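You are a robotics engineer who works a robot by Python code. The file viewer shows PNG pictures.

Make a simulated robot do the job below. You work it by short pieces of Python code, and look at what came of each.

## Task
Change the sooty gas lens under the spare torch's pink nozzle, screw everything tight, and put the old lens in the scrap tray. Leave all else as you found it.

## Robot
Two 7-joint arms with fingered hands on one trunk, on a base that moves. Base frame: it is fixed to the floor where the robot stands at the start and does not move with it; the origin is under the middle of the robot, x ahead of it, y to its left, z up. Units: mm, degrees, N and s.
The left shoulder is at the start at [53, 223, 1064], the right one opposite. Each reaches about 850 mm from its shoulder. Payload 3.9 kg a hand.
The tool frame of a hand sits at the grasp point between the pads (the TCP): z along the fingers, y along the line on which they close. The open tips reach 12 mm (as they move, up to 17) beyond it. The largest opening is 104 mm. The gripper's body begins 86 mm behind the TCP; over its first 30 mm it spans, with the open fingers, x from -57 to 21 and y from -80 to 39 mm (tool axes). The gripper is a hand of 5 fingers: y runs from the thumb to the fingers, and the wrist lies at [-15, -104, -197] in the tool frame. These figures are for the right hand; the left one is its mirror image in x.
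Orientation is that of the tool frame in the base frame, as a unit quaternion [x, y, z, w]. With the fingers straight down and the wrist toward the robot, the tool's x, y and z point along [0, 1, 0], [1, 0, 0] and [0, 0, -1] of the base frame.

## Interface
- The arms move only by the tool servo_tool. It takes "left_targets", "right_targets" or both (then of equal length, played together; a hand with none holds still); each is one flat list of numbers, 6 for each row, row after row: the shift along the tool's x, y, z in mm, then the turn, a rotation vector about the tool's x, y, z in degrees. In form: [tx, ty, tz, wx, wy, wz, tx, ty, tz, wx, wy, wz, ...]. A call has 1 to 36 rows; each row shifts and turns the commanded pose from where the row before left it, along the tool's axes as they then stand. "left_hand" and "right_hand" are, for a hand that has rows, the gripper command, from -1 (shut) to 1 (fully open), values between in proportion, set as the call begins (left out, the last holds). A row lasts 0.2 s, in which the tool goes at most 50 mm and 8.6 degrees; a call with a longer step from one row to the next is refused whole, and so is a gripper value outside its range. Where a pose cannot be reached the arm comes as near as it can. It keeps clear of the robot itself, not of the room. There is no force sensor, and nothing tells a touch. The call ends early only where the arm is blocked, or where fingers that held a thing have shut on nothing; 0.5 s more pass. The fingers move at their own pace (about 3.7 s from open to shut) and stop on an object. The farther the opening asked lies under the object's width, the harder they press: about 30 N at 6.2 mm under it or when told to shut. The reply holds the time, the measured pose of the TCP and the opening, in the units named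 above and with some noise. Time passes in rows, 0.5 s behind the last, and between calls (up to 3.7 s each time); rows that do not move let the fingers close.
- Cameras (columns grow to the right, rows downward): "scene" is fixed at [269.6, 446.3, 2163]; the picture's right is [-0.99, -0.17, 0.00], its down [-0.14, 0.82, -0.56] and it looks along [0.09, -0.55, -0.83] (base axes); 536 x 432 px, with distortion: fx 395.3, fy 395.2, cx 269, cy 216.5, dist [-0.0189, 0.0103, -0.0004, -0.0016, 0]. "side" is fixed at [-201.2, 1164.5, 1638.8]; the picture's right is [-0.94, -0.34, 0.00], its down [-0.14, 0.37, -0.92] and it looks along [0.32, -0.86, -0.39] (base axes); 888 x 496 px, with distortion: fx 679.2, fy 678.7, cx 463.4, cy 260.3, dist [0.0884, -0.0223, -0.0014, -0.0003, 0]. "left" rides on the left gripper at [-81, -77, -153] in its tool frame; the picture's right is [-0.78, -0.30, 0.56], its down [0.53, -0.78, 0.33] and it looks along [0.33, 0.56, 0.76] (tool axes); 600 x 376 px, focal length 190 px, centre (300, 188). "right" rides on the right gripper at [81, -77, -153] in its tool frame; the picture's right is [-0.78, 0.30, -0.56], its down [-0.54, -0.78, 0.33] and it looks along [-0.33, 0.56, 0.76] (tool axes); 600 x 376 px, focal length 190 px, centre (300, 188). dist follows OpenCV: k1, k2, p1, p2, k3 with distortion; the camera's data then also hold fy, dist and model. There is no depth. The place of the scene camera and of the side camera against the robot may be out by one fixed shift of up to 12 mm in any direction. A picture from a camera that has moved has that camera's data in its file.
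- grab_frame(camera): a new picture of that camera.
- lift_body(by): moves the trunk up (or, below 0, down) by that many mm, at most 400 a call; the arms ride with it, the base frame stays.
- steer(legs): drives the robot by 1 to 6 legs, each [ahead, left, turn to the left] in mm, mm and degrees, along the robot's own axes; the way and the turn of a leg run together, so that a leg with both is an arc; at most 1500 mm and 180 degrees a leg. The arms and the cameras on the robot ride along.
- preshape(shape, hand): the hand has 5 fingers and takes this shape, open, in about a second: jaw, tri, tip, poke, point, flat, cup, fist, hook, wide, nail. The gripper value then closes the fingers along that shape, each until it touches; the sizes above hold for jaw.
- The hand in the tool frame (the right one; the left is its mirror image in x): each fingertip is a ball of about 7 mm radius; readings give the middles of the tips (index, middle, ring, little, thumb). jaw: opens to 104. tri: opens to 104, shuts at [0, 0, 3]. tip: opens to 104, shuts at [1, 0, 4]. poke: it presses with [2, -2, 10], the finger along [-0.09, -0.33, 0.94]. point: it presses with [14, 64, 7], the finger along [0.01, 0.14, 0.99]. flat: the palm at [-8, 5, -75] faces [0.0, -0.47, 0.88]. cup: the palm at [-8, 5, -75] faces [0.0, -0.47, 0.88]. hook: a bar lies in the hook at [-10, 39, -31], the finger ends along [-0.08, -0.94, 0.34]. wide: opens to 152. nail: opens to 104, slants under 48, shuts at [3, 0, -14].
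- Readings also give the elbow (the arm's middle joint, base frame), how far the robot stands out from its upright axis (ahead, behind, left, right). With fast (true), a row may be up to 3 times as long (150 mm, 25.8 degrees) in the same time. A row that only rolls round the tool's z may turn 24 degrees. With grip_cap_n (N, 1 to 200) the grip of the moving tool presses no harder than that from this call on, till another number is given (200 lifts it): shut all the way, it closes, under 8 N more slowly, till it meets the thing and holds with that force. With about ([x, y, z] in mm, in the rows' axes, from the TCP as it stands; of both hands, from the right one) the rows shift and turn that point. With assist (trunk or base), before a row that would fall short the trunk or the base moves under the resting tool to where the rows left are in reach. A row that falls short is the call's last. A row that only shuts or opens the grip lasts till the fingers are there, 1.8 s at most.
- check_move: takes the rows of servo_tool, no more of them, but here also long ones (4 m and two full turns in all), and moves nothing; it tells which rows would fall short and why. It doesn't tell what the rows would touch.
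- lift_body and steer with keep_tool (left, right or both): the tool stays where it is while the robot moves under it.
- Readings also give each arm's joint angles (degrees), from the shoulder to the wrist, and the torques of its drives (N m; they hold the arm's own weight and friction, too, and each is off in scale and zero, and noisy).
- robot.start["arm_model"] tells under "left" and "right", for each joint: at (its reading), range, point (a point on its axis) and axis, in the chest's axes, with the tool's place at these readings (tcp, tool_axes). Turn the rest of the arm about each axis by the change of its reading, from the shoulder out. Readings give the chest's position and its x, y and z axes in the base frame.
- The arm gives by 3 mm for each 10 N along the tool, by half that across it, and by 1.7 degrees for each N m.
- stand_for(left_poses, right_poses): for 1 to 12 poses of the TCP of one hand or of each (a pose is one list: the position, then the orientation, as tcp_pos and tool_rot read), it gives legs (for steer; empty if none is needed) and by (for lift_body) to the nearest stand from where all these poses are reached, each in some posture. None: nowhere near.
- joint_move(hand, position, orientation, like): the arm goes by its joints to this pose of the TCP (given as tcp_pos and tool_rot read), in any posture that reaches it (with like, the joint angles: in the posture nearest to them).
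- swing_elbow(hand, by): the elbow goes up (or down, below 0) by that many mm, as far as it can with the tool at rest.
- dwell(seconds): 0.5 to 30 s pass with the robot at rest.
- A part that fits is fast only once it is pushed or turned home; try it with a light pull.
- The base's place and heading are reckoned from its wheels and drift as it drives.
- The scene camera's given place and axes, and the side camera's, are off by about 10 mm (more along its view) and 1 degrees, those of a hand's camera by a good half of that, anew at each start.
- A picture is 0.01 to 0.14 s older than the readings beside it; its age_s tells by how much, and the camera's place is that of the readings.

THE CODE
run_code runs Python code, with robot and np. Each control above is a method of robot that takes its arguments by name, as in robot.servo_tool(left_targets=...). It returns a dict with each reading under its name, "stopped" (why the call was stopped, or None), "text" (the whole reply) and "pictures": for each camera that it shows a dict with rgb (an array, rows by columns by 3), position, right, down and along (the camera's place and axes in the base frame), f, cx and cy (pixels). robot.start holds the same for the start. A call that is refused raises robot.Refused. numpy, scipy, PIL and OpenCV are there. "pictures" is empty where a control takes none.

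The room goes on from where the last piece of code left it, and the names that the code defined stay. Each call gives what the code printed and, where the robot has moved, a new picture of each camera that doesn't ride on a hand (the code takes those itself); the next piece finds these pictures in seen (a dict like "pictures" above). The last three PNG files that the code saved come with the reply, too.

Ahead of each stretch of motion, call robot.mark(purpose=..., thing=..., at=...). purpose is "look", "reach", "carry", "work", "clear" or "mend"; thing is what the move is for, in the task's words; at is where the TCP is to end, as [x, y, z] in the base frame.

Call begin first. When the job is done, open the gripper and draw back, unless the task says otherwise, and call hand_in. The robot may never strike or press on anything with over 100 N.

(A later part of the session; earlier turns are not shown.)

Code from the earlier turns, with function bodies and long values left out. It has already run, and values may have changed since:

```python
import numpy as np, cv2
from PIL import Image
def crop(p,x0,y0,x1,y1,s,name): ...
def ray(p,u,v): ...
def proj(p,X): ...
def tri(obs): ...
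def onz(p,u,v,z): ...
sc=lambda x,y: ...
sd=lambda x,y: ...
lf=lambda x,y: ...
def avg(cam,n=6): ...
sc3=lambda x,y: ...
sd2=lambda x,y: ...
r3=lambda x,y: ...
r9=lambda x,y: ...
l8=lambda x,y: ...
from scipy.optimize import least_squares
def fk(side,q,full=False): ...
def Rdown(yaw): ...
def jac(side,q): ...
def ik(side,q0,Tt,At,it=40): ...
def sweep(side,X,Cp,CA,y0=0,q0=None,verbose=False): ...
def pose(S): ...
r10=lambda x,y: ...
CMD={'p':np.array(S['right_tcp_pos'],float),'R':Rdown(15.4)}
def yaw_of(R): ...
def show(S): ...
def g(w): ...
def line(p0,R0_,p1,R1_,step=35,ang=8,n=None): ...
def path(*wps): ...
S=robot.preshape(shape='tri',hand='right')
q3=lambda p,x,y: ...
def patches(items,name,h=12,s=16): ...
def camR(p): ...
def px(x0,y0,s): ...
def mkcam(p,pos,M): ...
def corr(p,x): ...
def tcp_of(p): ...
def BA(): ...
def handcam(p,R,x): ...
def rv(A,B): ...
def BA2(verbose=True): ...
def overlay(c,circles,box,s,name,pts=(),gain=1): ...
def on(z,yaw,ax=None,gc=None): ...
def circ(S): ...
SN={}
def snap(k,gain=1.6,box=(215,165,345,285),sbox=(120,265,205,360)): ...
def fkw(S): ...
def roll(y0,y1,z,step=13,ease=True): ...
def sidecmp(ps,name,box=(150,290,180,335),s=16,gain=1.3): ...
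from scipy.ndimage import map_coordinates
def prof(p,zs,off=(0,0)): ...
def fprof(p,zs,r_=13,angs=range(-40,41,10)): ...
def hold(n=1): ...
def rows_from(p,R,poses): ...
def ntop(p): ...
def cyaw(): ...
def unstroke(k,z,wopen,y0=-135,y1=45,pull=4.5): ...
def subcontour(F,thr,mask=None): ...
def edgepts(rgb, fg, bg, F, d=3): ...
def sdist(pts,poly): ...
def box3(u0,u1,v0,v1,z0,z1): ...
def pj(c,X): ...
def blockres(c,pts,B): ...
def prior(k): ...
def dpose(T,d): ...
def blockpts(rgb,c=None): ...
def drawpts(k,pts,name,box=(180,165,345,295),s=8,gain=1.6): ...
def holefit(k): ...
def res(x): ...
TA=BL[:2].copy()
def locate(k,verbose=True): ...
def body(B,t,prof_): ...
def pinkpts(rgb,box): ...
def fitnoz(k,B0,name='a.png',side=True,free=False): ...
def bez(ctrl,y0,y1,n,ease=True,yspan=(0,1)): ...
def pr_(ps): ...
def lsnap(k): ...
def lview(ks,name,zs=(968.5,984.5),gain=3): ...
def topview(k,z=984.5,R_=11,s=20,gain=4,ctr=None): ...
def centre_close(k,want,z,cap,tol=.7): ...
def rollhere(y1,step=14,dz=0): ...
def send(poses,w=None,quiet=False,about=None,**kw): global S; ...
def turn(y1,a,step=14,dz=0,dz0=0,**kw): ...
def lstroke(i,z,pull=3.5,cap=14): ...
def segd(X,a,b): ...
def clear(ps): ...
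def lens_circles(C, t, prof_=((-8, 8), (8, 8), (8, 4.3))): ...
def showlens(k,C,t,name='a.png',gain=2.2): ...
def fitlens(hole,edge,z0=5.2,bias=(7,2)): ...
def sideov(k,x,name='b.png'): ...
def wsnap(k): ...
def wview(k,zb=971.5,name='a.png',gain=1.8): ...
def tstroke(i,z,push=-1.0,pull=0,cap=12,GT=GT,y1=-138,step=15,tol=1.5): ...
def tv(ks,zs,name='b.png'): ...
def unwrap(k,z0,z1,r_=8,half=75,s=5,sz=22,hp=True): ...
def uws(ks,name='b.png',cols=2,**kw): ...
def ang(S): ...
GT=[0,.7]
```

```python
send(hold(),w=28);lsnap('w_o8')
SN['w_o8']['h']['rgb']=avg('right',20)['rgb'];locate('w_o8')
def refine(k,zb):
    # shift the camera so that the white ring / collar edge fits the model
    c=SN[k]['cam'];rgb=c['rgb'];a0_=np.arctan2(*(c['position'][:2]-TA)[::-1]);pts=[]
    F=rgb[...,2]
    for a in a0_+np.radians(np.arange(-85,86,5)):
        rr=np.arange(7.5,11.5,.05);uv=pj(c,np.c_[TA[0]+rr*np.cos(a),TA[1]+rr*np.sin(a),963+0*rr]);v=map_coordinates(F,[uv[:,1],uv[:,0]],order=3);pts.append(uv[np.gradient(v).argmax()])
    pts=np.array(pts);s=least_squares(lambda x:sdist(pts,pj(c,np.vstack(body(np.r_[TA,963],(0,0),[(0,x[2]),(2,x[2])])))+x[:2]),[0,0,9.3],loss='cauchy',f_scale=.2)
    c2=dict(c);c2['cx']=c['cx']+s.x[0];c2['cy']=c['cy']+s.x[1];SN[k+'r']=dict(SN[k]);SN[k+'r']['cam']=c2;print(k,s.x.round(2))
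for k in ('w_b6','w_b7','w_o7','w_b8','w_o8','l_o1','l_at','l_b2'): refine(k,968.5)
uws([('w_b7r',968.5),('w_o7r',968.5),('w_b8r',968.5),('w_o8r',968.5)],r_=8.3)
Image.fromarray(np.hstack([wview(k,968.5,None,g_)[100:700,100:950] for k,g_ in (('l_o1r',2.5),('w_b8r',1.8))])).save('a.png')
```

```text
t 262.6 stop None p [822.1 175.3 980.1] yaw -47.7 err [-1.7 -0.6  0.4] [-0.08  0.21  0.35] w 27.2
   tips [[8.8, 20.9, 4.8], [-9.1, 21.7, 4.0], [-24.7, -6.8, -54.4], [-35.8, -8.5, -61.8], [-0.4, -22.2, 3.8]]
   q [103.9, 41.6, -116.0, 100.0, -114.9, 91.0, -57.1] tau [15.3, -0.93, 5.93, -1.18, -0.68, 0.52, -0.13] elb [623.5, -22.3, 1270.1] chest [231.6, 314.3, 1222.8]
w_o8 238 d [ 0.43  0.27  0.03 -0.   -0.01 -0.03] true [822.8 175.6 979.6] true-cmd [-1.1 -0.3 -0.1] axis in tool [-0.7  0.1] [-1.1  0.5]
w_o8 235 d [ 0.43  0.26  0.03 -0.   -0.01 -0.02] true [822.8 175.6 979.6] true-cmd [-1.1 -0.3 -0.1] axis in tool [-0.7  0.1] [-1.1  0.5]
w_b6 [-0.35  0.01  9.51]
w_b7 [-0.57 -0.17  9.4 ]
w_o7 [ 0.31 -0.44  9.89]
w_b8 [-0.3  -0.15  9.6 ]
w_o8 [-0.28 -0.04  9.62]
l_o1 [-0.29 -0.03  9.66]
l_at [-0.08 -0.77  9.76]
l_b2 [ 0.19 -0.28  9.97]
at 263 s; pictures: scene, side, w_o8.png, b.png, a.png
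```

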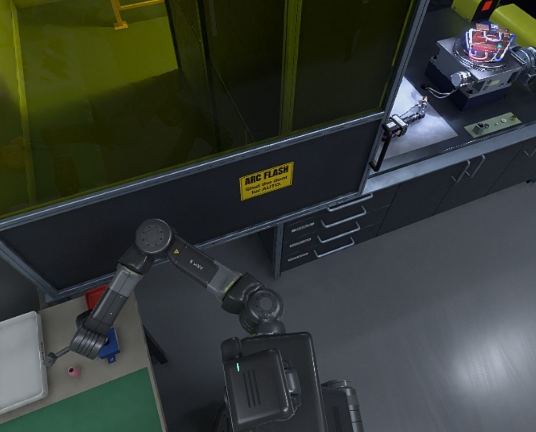

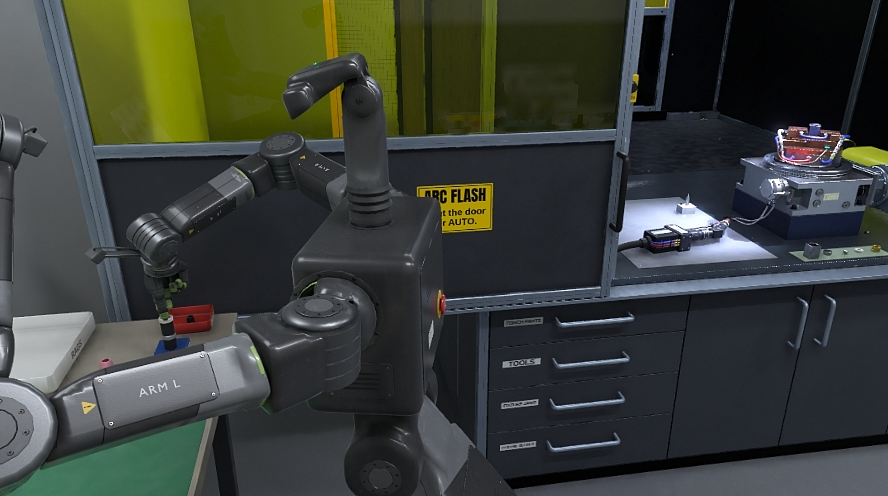

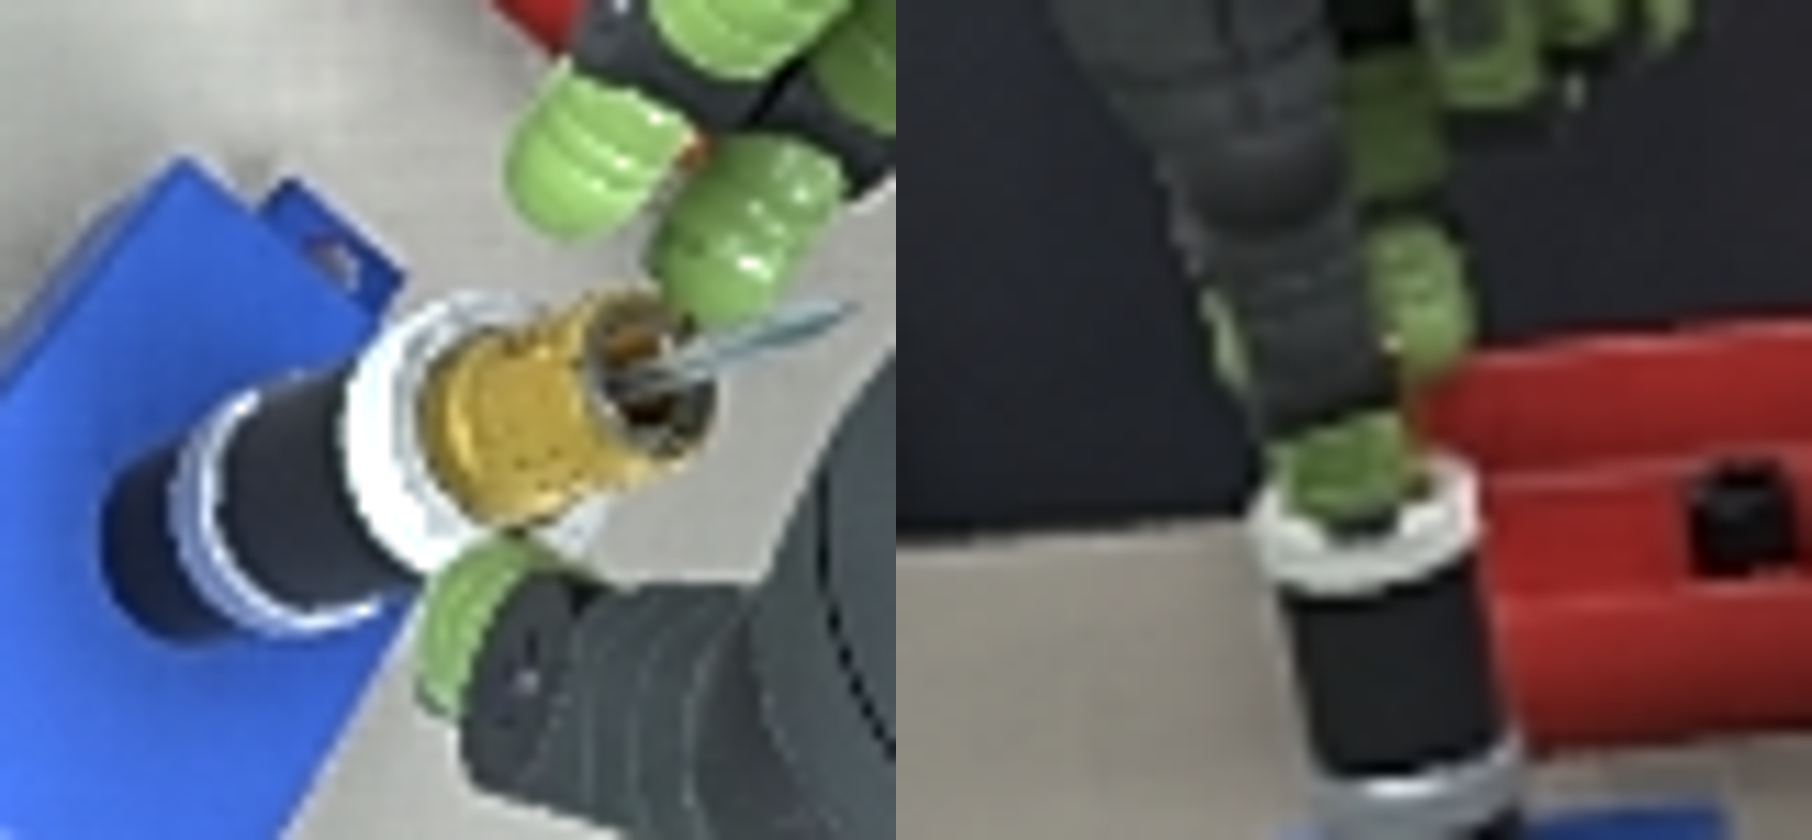

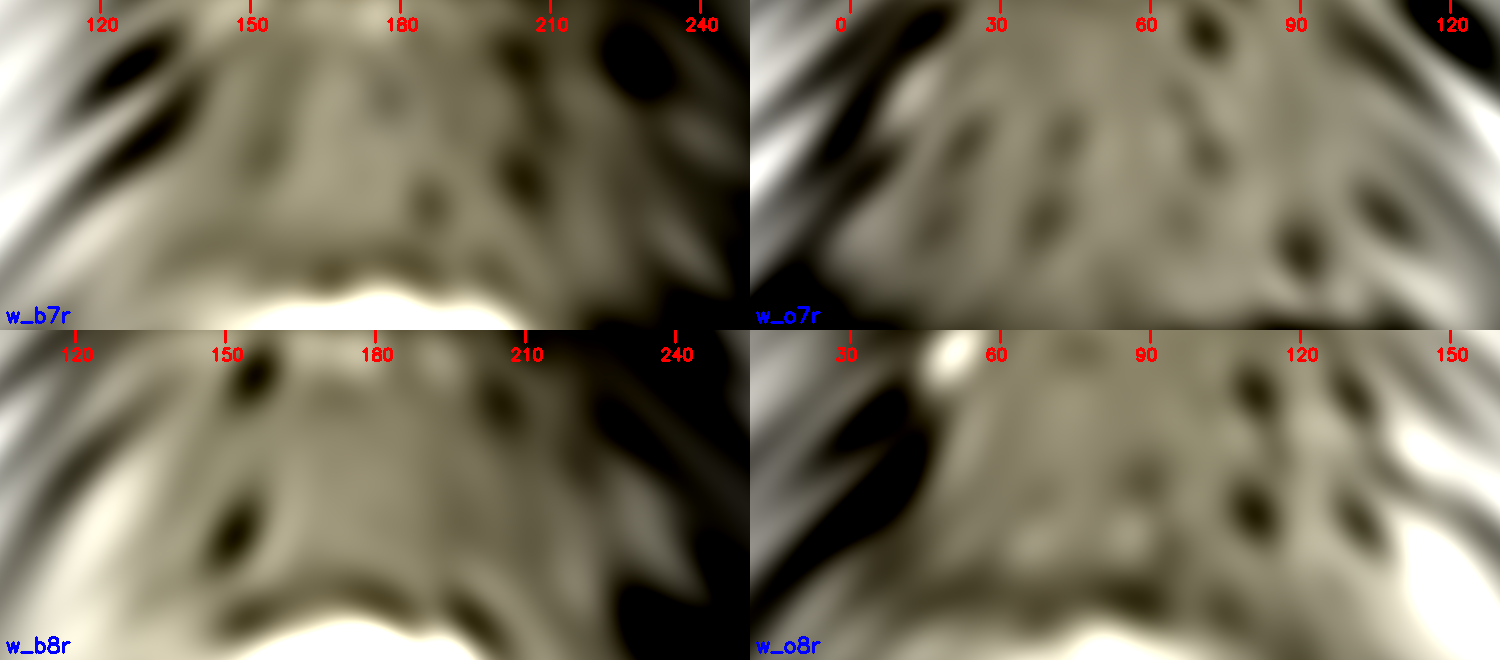

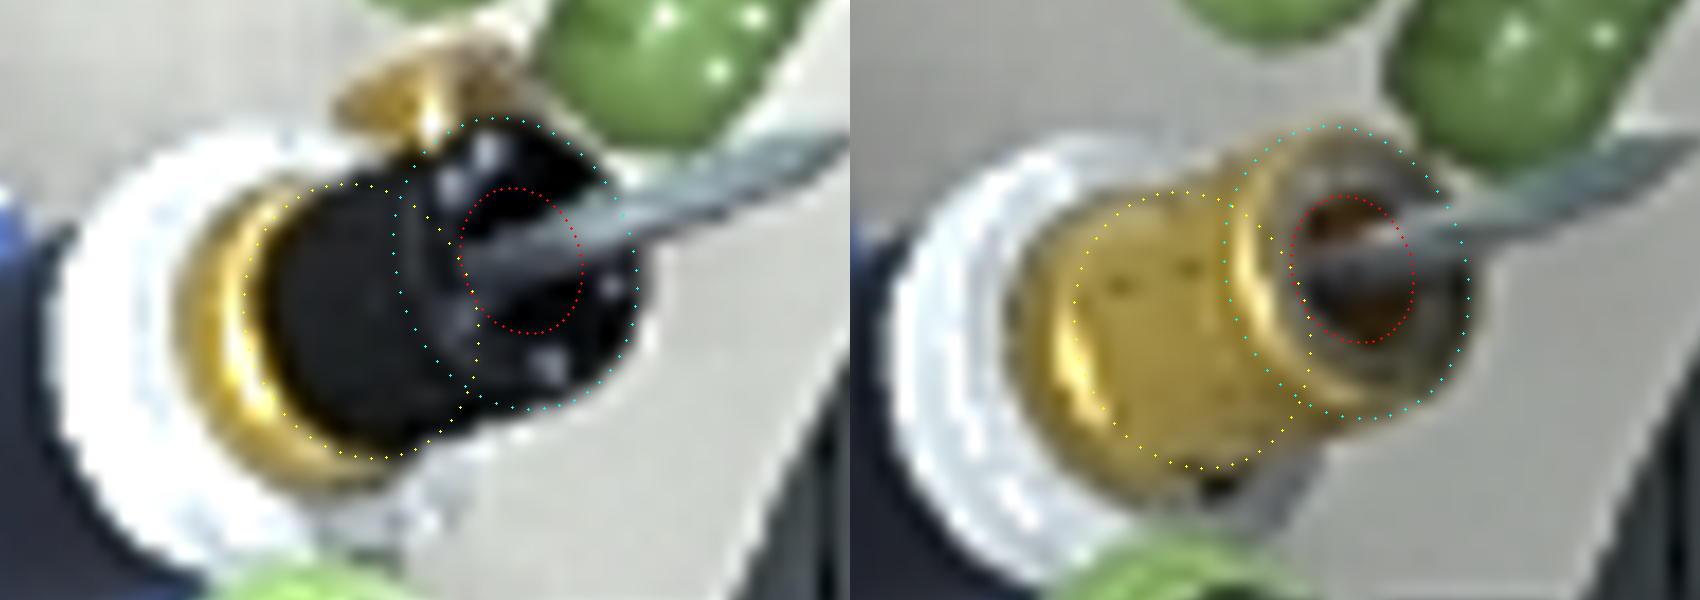

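```python
centre_close('w_b9',[.6,.6],980.0,27,tol=.5);lsnap('w_g9');print(ang(S));show(S)
if abs(SN['w_g9']['S']['right_fingertips'][4][0])<3:
    turn(-88,[.6,.6],8);lsnap('w_s9');print(ang(S))
send(hold(),w=30);lsnap('w_o9')
SN['w_o9']['h']['rgb']=avg('right',20)['rgb'];locate('w_o9');refine('w_o9',968.5)
uws([('w_o7r',968.5),('w_o8r',968.5),('w_o9r',968.5)],r_=8.3)
```

```text
w_b9 232 d [ 0.42  0.26  0.01 -0.   -0.01 -0.02] true [822.8 175.6 979.6] true-cmd [-1.1 -0.3 -0.1] axis in tool [-0.7  0.1] [-1.1  0.5]
  correction [-1.3 -0.5  0.4]
  grip 264.3 5.1 [[11.2, 9.9, 3.3], [-10.1, 6.6, 2.5], [0.2, -10.5, 3.6], [-24.7, -7.0, -60.4]] (array([1.5, 2. ]), np.float64(12.5))
w_g9 243 d [ 0.3  -0.45  0.17 -0.02 -0.01 -0.02] true [820.9 175.2 979.9] true-cmd [-1.7 -0.2 -0.1] axis in tool [1.  1.1] [1.5 2. ]
[ 39. 158. -96.]
t 264.3 stop None p [820.4 175.5 980.3] yaw -47.7 err [-2.2  0.1  0.2] [-0.08  0.21  0.35] w 5.1
   tips [[11.2, 9.9, 3.3], [-10.1, 6.6, 2.5], [-24.7, -7.0, -60.4], [-35.6, -7.4, -66.8], [0.2, -10.5, 3.6]]
   q [103.9, 41.8, -116.0, 100.3, -114.9, 91.1, -56.9] tau [15.34, -1.22, 6.02, -2.35, -1.07, 0.68, -0.02] elb [622.4, -21.3, 1270.7] chest [231.2, 314.5, 1222.8]
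t 266.2 stop None p [820.1 176.1 980.2] yaw -87.4 err [-2.7  0.1  0.1] [-0.35  0.11  0.64] w 3.1
   tips [[11.0, 9.5, 3.5], [-10.6, 0.7, -0.7], [-24.8, -4.6, -65.3], [-36.8, -5.6, -69.5], [-5.5, -9.2, 1.4]]
   q [101.3, 31.3, -115.4, 81.5, -96.3, 104.4, -30.4] tau [18.83, 0.26, 6.33, -3.22, -1.57, 0.81, 0.18] elb [644.3, 32.1, 1267.8] chest [231.9, 313.3, 1222.4]
w_s9 221 d [-0.04 -0.6   0.37 -0.01  0.   -0.  ] true [820.6 175.6 980.4] true-cmd [-2.2 -0.4  0.3] axis in tool [1.7 0.6] [1.9 0.9]
[  43. -179. -126.]
t 268.0 stop None p [820.6 174.6 981.8] yaw -87.5 err [-2.2 -1.4  1.7] [-0.34 -0.01  0.52] w 31.1
   tips [[9.0, 21.7, 4.9], [-8.9, 22.2, 3.9], [-24.6, -7.5, -56.3], [-35.9, -8.6, -62.1], [-0.5, -23.0, 4.0]]
   q [101.4, 31.4, -115.3, 81.4, -96.3, 104.4, -30.5] tau [16.21, -0.34, 5.31, -1.87, -0.36, 0.72, -0.14] elb [643.7, 31.6, 1267.2] chest [231.7, 313.5, 1222.4]
w_o9 220 d [-0.46 -0.05  0.05  0.01  0.02 -0.  ] true [820.9 174.9 981.6] true-cmd [-1.9 -1.1  1.5] axis in tool [ 1.5 -0.1] [-0.6  0.4]
w_o9 220 d [-0.46 -0.05  0.05  0.01  0.02 -0.  ] true [820.9 174.9 981.6] true-cmd [-1.9 -1.1  1.5] axis in tool [ 1.5 -0.1] [-0.6  0.4]
w_o9 [ 0.69 -0.5  10.26]
at 268 s; pictures: scene, side, w_s9.png, w_o9.png, b.png
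```

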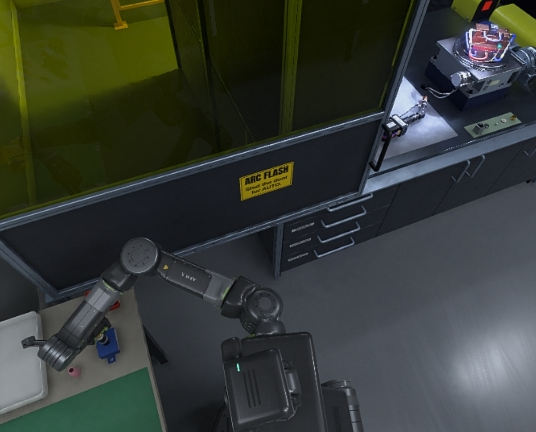

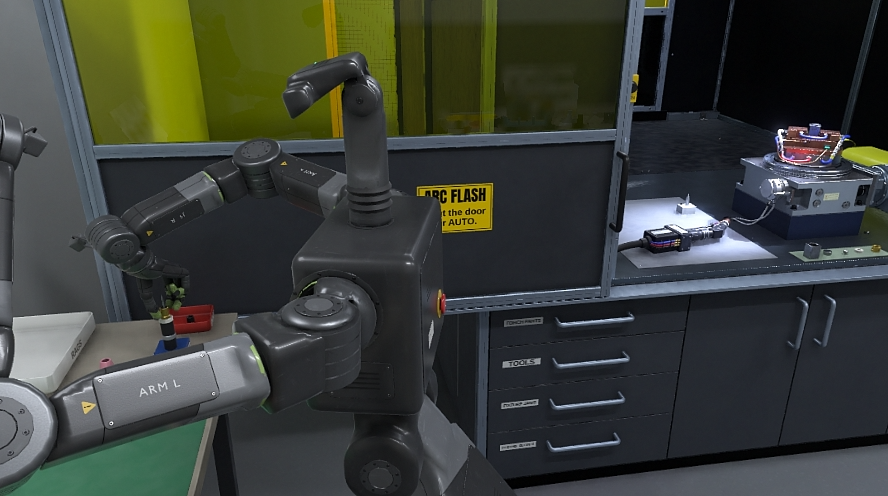

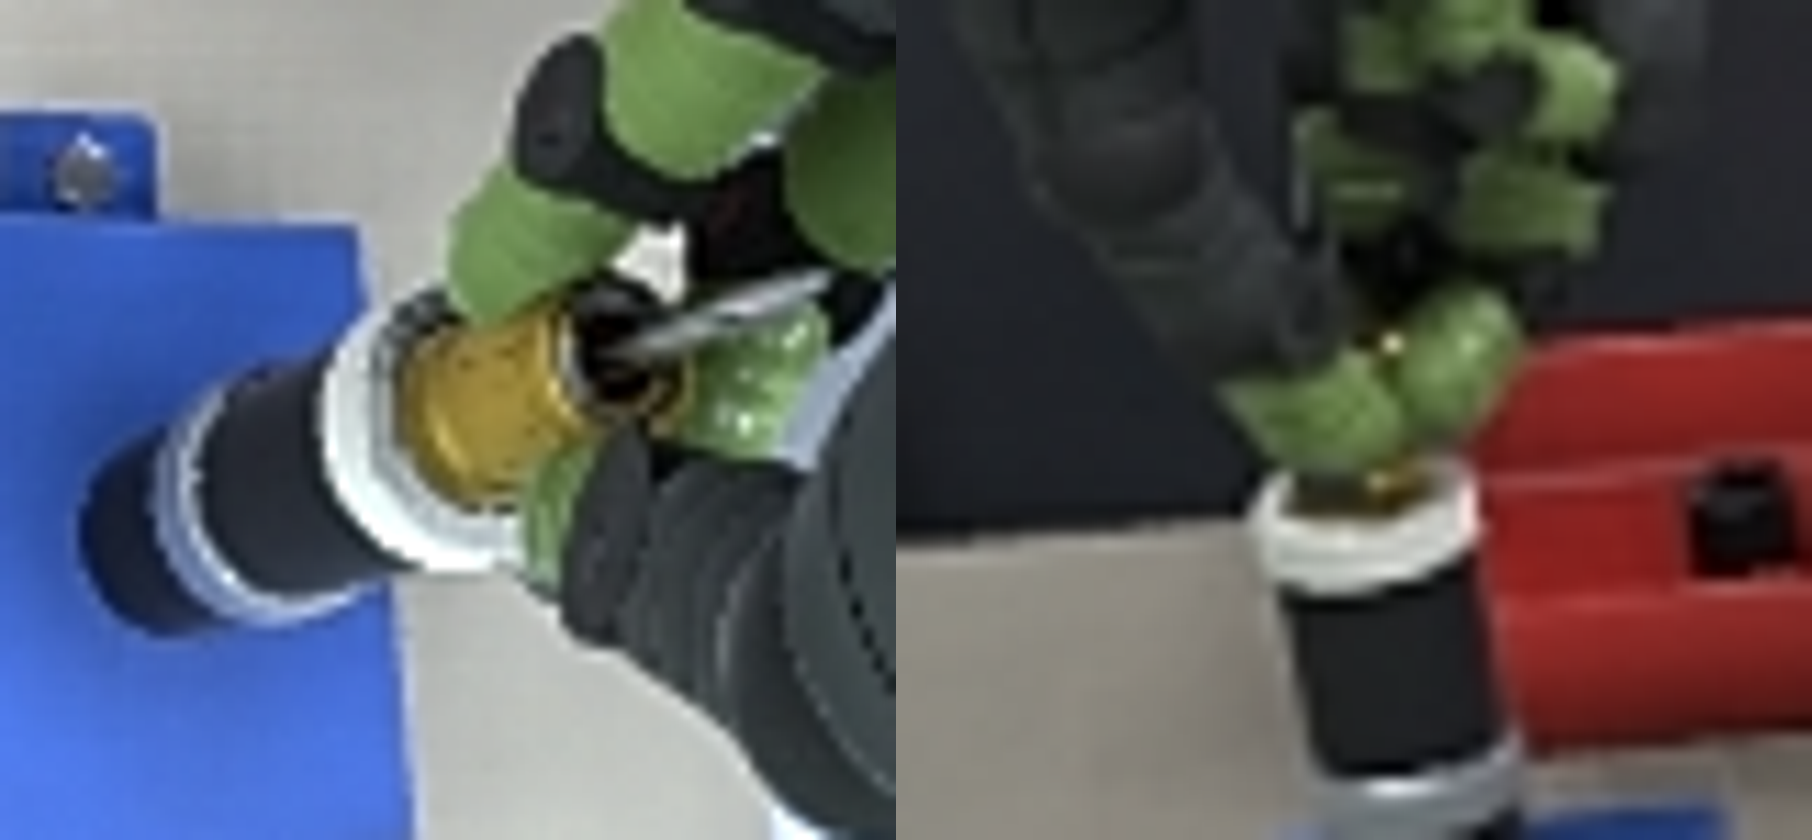

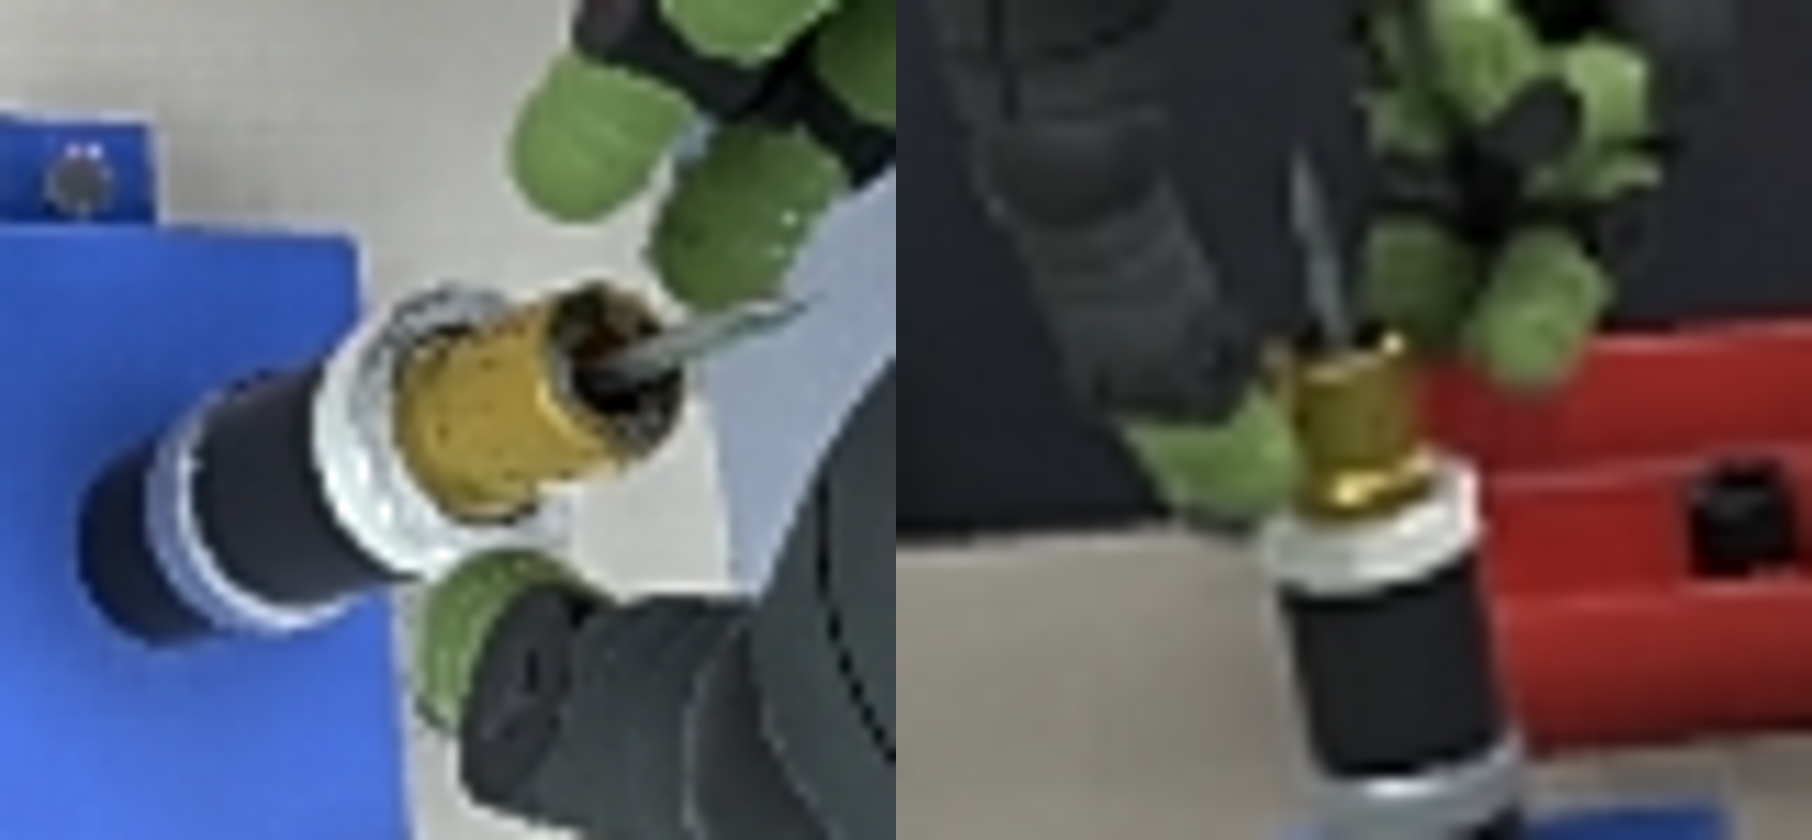

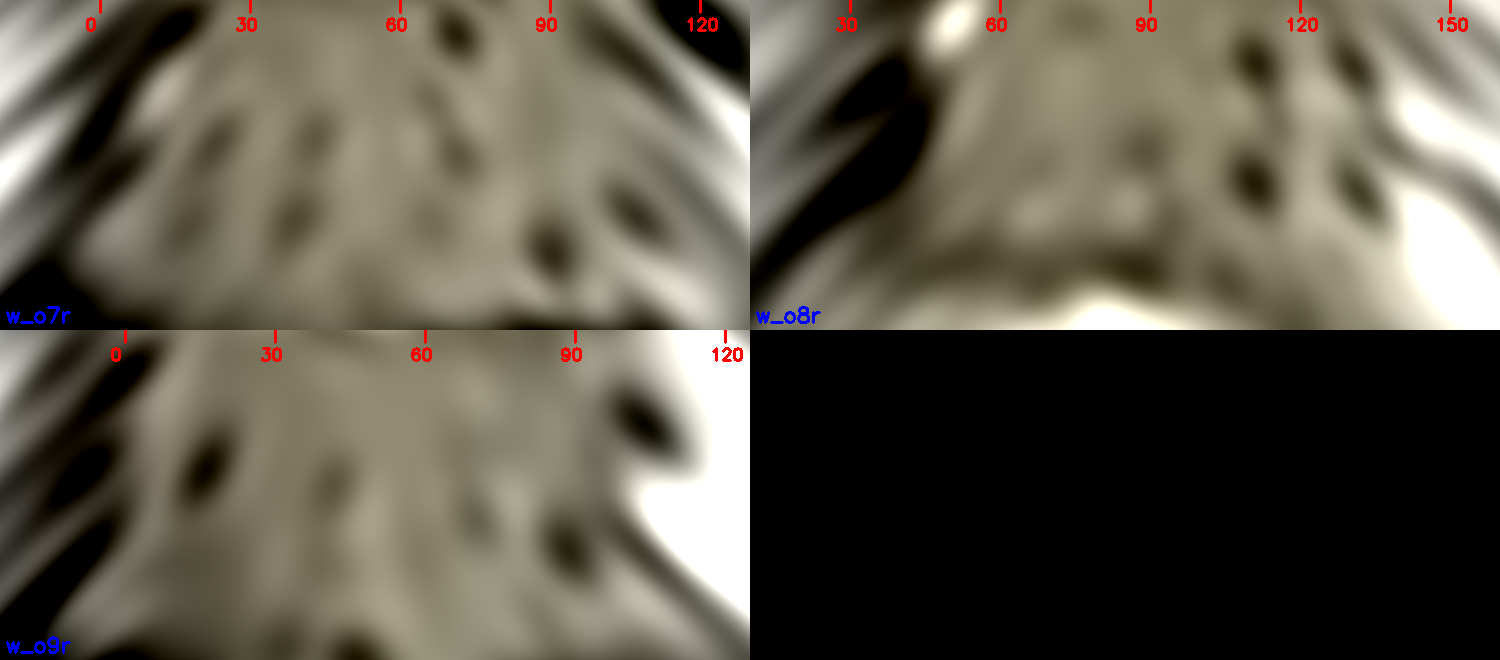

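```python
NZ=np.array([887.5,277.8])
Image.fromarray(np.hstack([cv2.circle(topview(k,902.4,14,15,2,NZ).copy(),(210,210),102,(0,255,255),1) for k in ('n_rel','w_o7','w_o8','w_s8a')])).save('b.png')
NZC=NZ+[1.5,.3]
p0=CMD['p'].copy()
ps=[(p0+[0,0,d],CMD['R']) for d in (10,28,50)]+bez([p0+[0,0,50],p0+[0,0,105],[*NZC,1075],[*NZC,922]],-88,-50,10,ease=False)
pr_(ps);clear(ps);print(robot.check_move(right_targets=rows_from(CMD['p'],CMD['R'],ps))['text'])
robot.mark(purpose='reach',thing='pink nozzle',at=[887.5,277.8,879])
send(ps,w=42);snap('n2_above',sbox=(70,290,185,395));x=fitnoz('n2_above',np.r_[NZ,859.4],side=False);print(prior('n2_above')[0])
```

```text
[([823, 176, 990], -88), ([823, 176, 1008], -88), ([823, 176, 1030], -88), ([825, 179, 1045], -84), ([830, 187, 1055], -80), ([837, 198, 1060], -77), ([846, 212, 1060], -73), ([856, 227, 1054], -69), ([866, 242, 1042], -65), ([875, 256, 1023], -61), ([882, 267, 997], -58), ([887, 275, 964], -54), ([889, 278, 922], -50)]
clear(torch,door) [(0, 207), (5, 207), (8, 207), (19, 208), (26, 211), (31, 216), (36, 223), (44, 231), (54, 238), (60, 246), (56, 252), (58, 255), (52, 256)]
every row is in reach
right fingertips at the last pose, as now bent (base frame): [[908.0, 266.0, 919.0], [894.0, 255.0, 919.0], [863.0, 267.0, 979.0], [854.0, 261.0, 985.0], [872.0, 295.0, 920.0]]
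t 271.7 stop None p [886.5 276.  924.7] yaw -49.8 err [-2.5 -2.1  2.7] [-0.04  0.11  0.24] w 41.4
   tips [[8.9, 27.5, 3.1], [-8.7, 27.6, 3.1], [-25.1, -7.5, -54.4], [-37.6, -7.9, -62.4], [-0.2, -28.8, 2.6]]
   q [96.3, 17.9, -120.3, 68.9, -108.1, 82.5, -59.1] tau [18.14, 0.07, 5.11, -2.28, -0.74, 0.44, -0.11] elb [653.5, 110.9, 1243.2] chest [232.4, 314.4, 1222.7]
n2_above 90 d [-0.97  0.5   0.46 -0.01  0.01 -0.02] true [885.2 276.9 924.5] true-cmd [-3.8 -1.2  2.5] axis in tool [-113.8   37.1] [-0.1  0.1]
 nozzle base [887.6 275.9 856.3] lean [-0.3 -1.5] in tool [ 1.2  2.5 68.3] med 0.19
[886.12536684 276.42698138 924.09153867]
at 272 s; pictures: scene, side, b.png, n2_above.png, a.png
```

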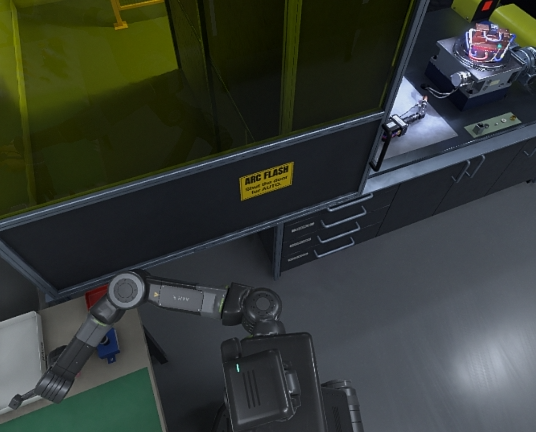

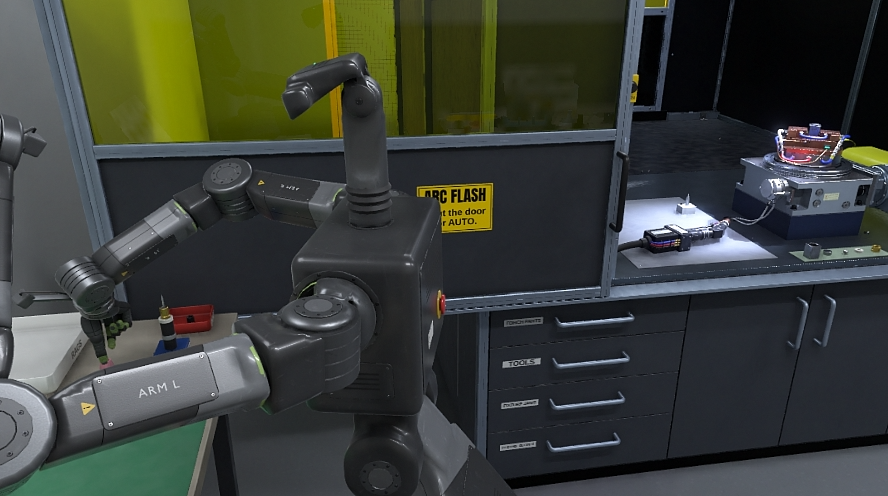

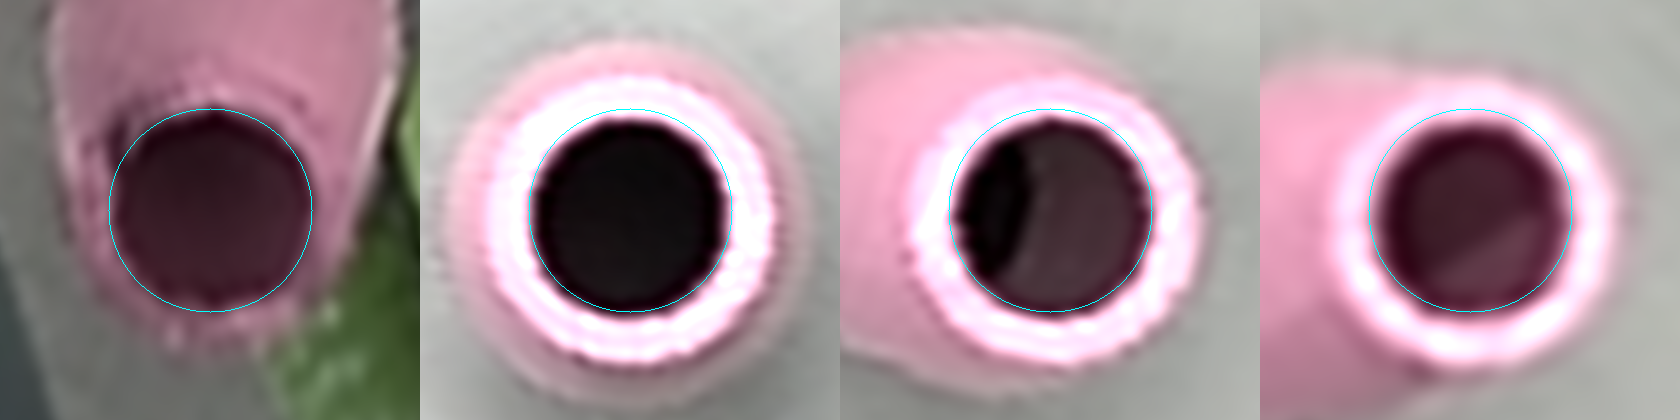

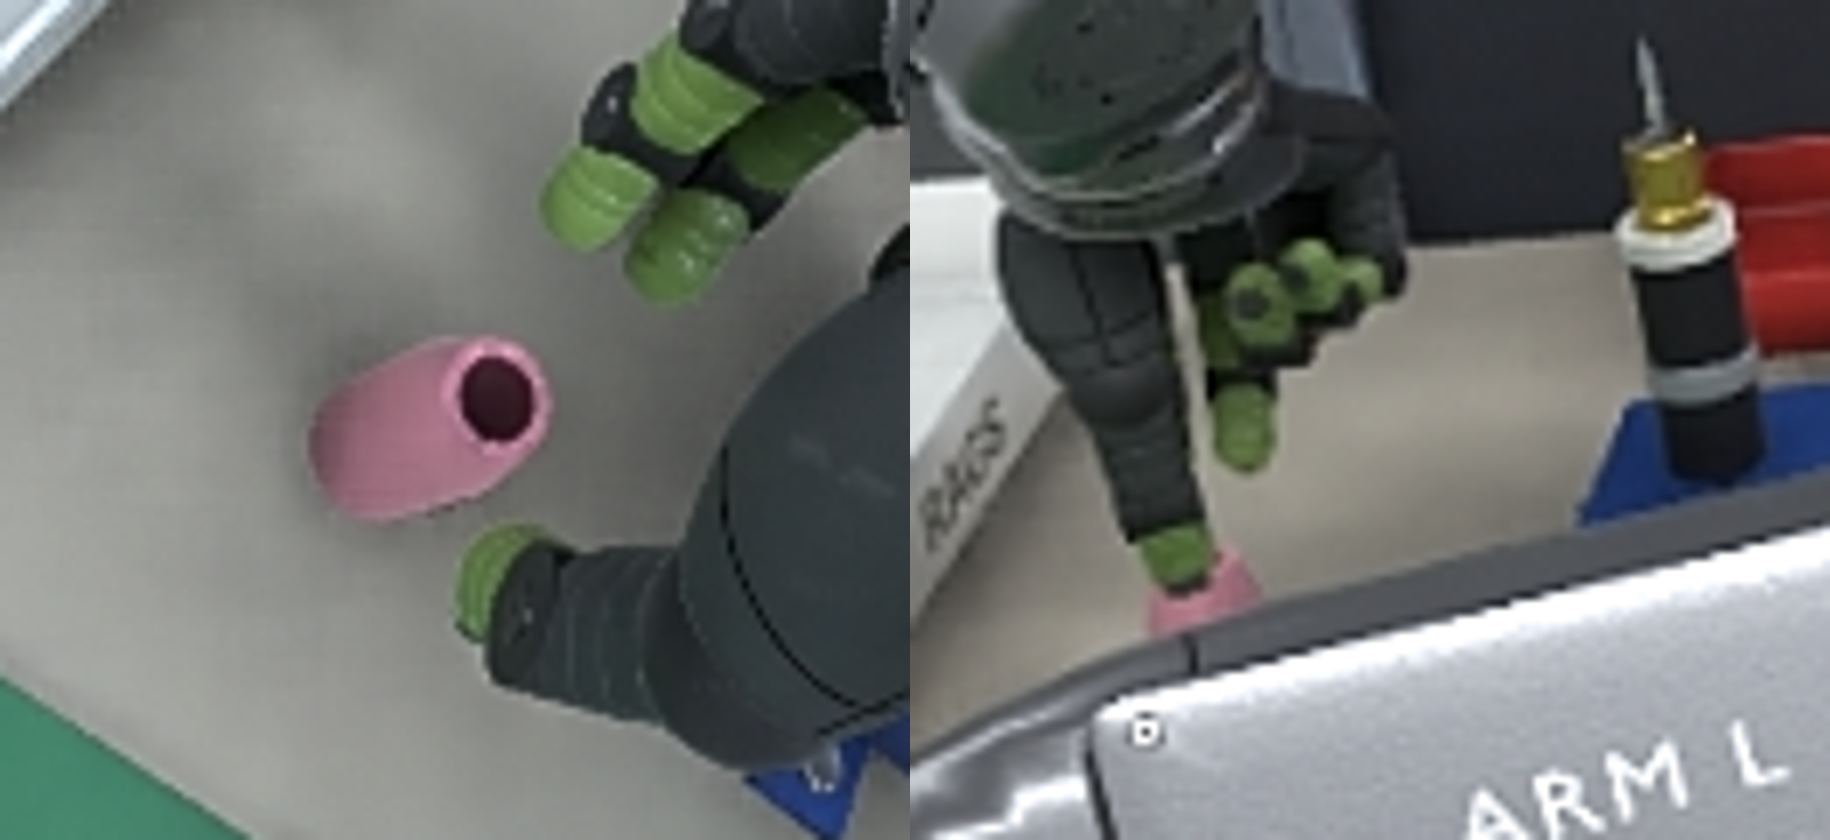

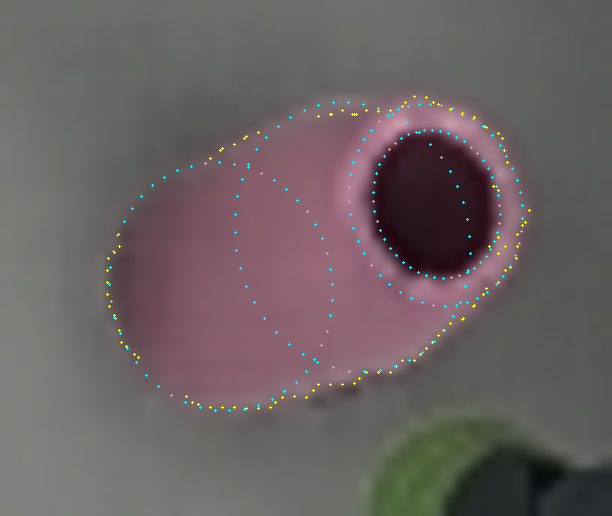

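```python
NZC=np.array([888.9,278.6])
send([on(904,-50,NZC),on(888,-50,NZC),on(878,-50,NZC)],w=36);snap('n2_at',sbox=(70,290,185,395));x=fitnoz('n2_at',np.r_[NZ,859.4],side=False)
assert np.linalg.norm(prior('n2_at')[0][:2]-[886.7,277.6])<2.5
send(hold(),w=0,grip_cap_n=12);print(circ(S));snap('n2_g',sbox=(70,290,185,395));x=fitnoz('n2_g',np.r_[NZ,859.4],side=False)
```

```text
t 273.0 stop None p [887.1 275.5 880.3] yaw -49.8 err [-1.8 -3.1  2.3] [-0.04  0.11  0.24] w 36.8
   tips [[7.9, 24.9, 4.5], [-9.3, 24.6, 2.3], [-25.1, -7.5, -54.4], [-35.6, -7.7, -62.0], [-0.6, -24.9, 3.1]]
   q [91.3, 16.3, -121.5, 64.9, -110.2, 79.0, -58.0] tau [18.77, 0.53, 4.78, -1.87, -0.67, 0.54, -0.06] elb [655.2, 119.2, 1216.6] chest [232.4, 314.5, 1222.7]
n2_at 76 d [-0.32  0.77 -0.21  0.   -0.01 -0.03] true [886.8 276.4 879.5] true-cmd [-2.1 -2.2  1.5] axis in tool [-114.7   35.6] [-0.3  0.7]
 nozzle base [888.  275.3 855.2] lean [-1.2 -1.3] in tool [ 0.2  1.7 24.3] med 0.26
t 275.1 stop None p [887.2 275.4 880.3] yaw -49.8 err [-1.7 -3.2  2.3] [-0.04  0.11  0.24] w 19.9
   tips [[9.3, 16.3, 4.6], [-7.7, 13.0, 2.8], [-25.0, -8.2, -62.1], [-35.7, -8.1, -67.8], [0.8, -19.0, 0.9]]
   q [91.3, 16.3, -121.5, 64.9, -110.2, 79.0, -58.0] tau [19.23, -0.01, 4.66, -2.11, -0.62, 0.52, -0.04] elb [655.2, 119.2, 1216.6] chest [232.5, 314.4, 1222.7]
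(array([ 3.8, -1.1]), np.float64(18.2))
n2_g 72 d [-0.32  0.71 -0.18  0.   -0.   -0.02] true [886.9 276.2 879.6] true-cmd [-2.  -2.4  1.6] axis in tool [-114.7   35.4] [ 3.8 -1.1]
 nozzle base [888.2 276.7 857.1] lean [ 0.  -1.3] in tool [ 1.4  0.5 22.5] med 0.23
at 275 s; pictures: scene, side, n2_at.png, n2_g.png, a.png
```

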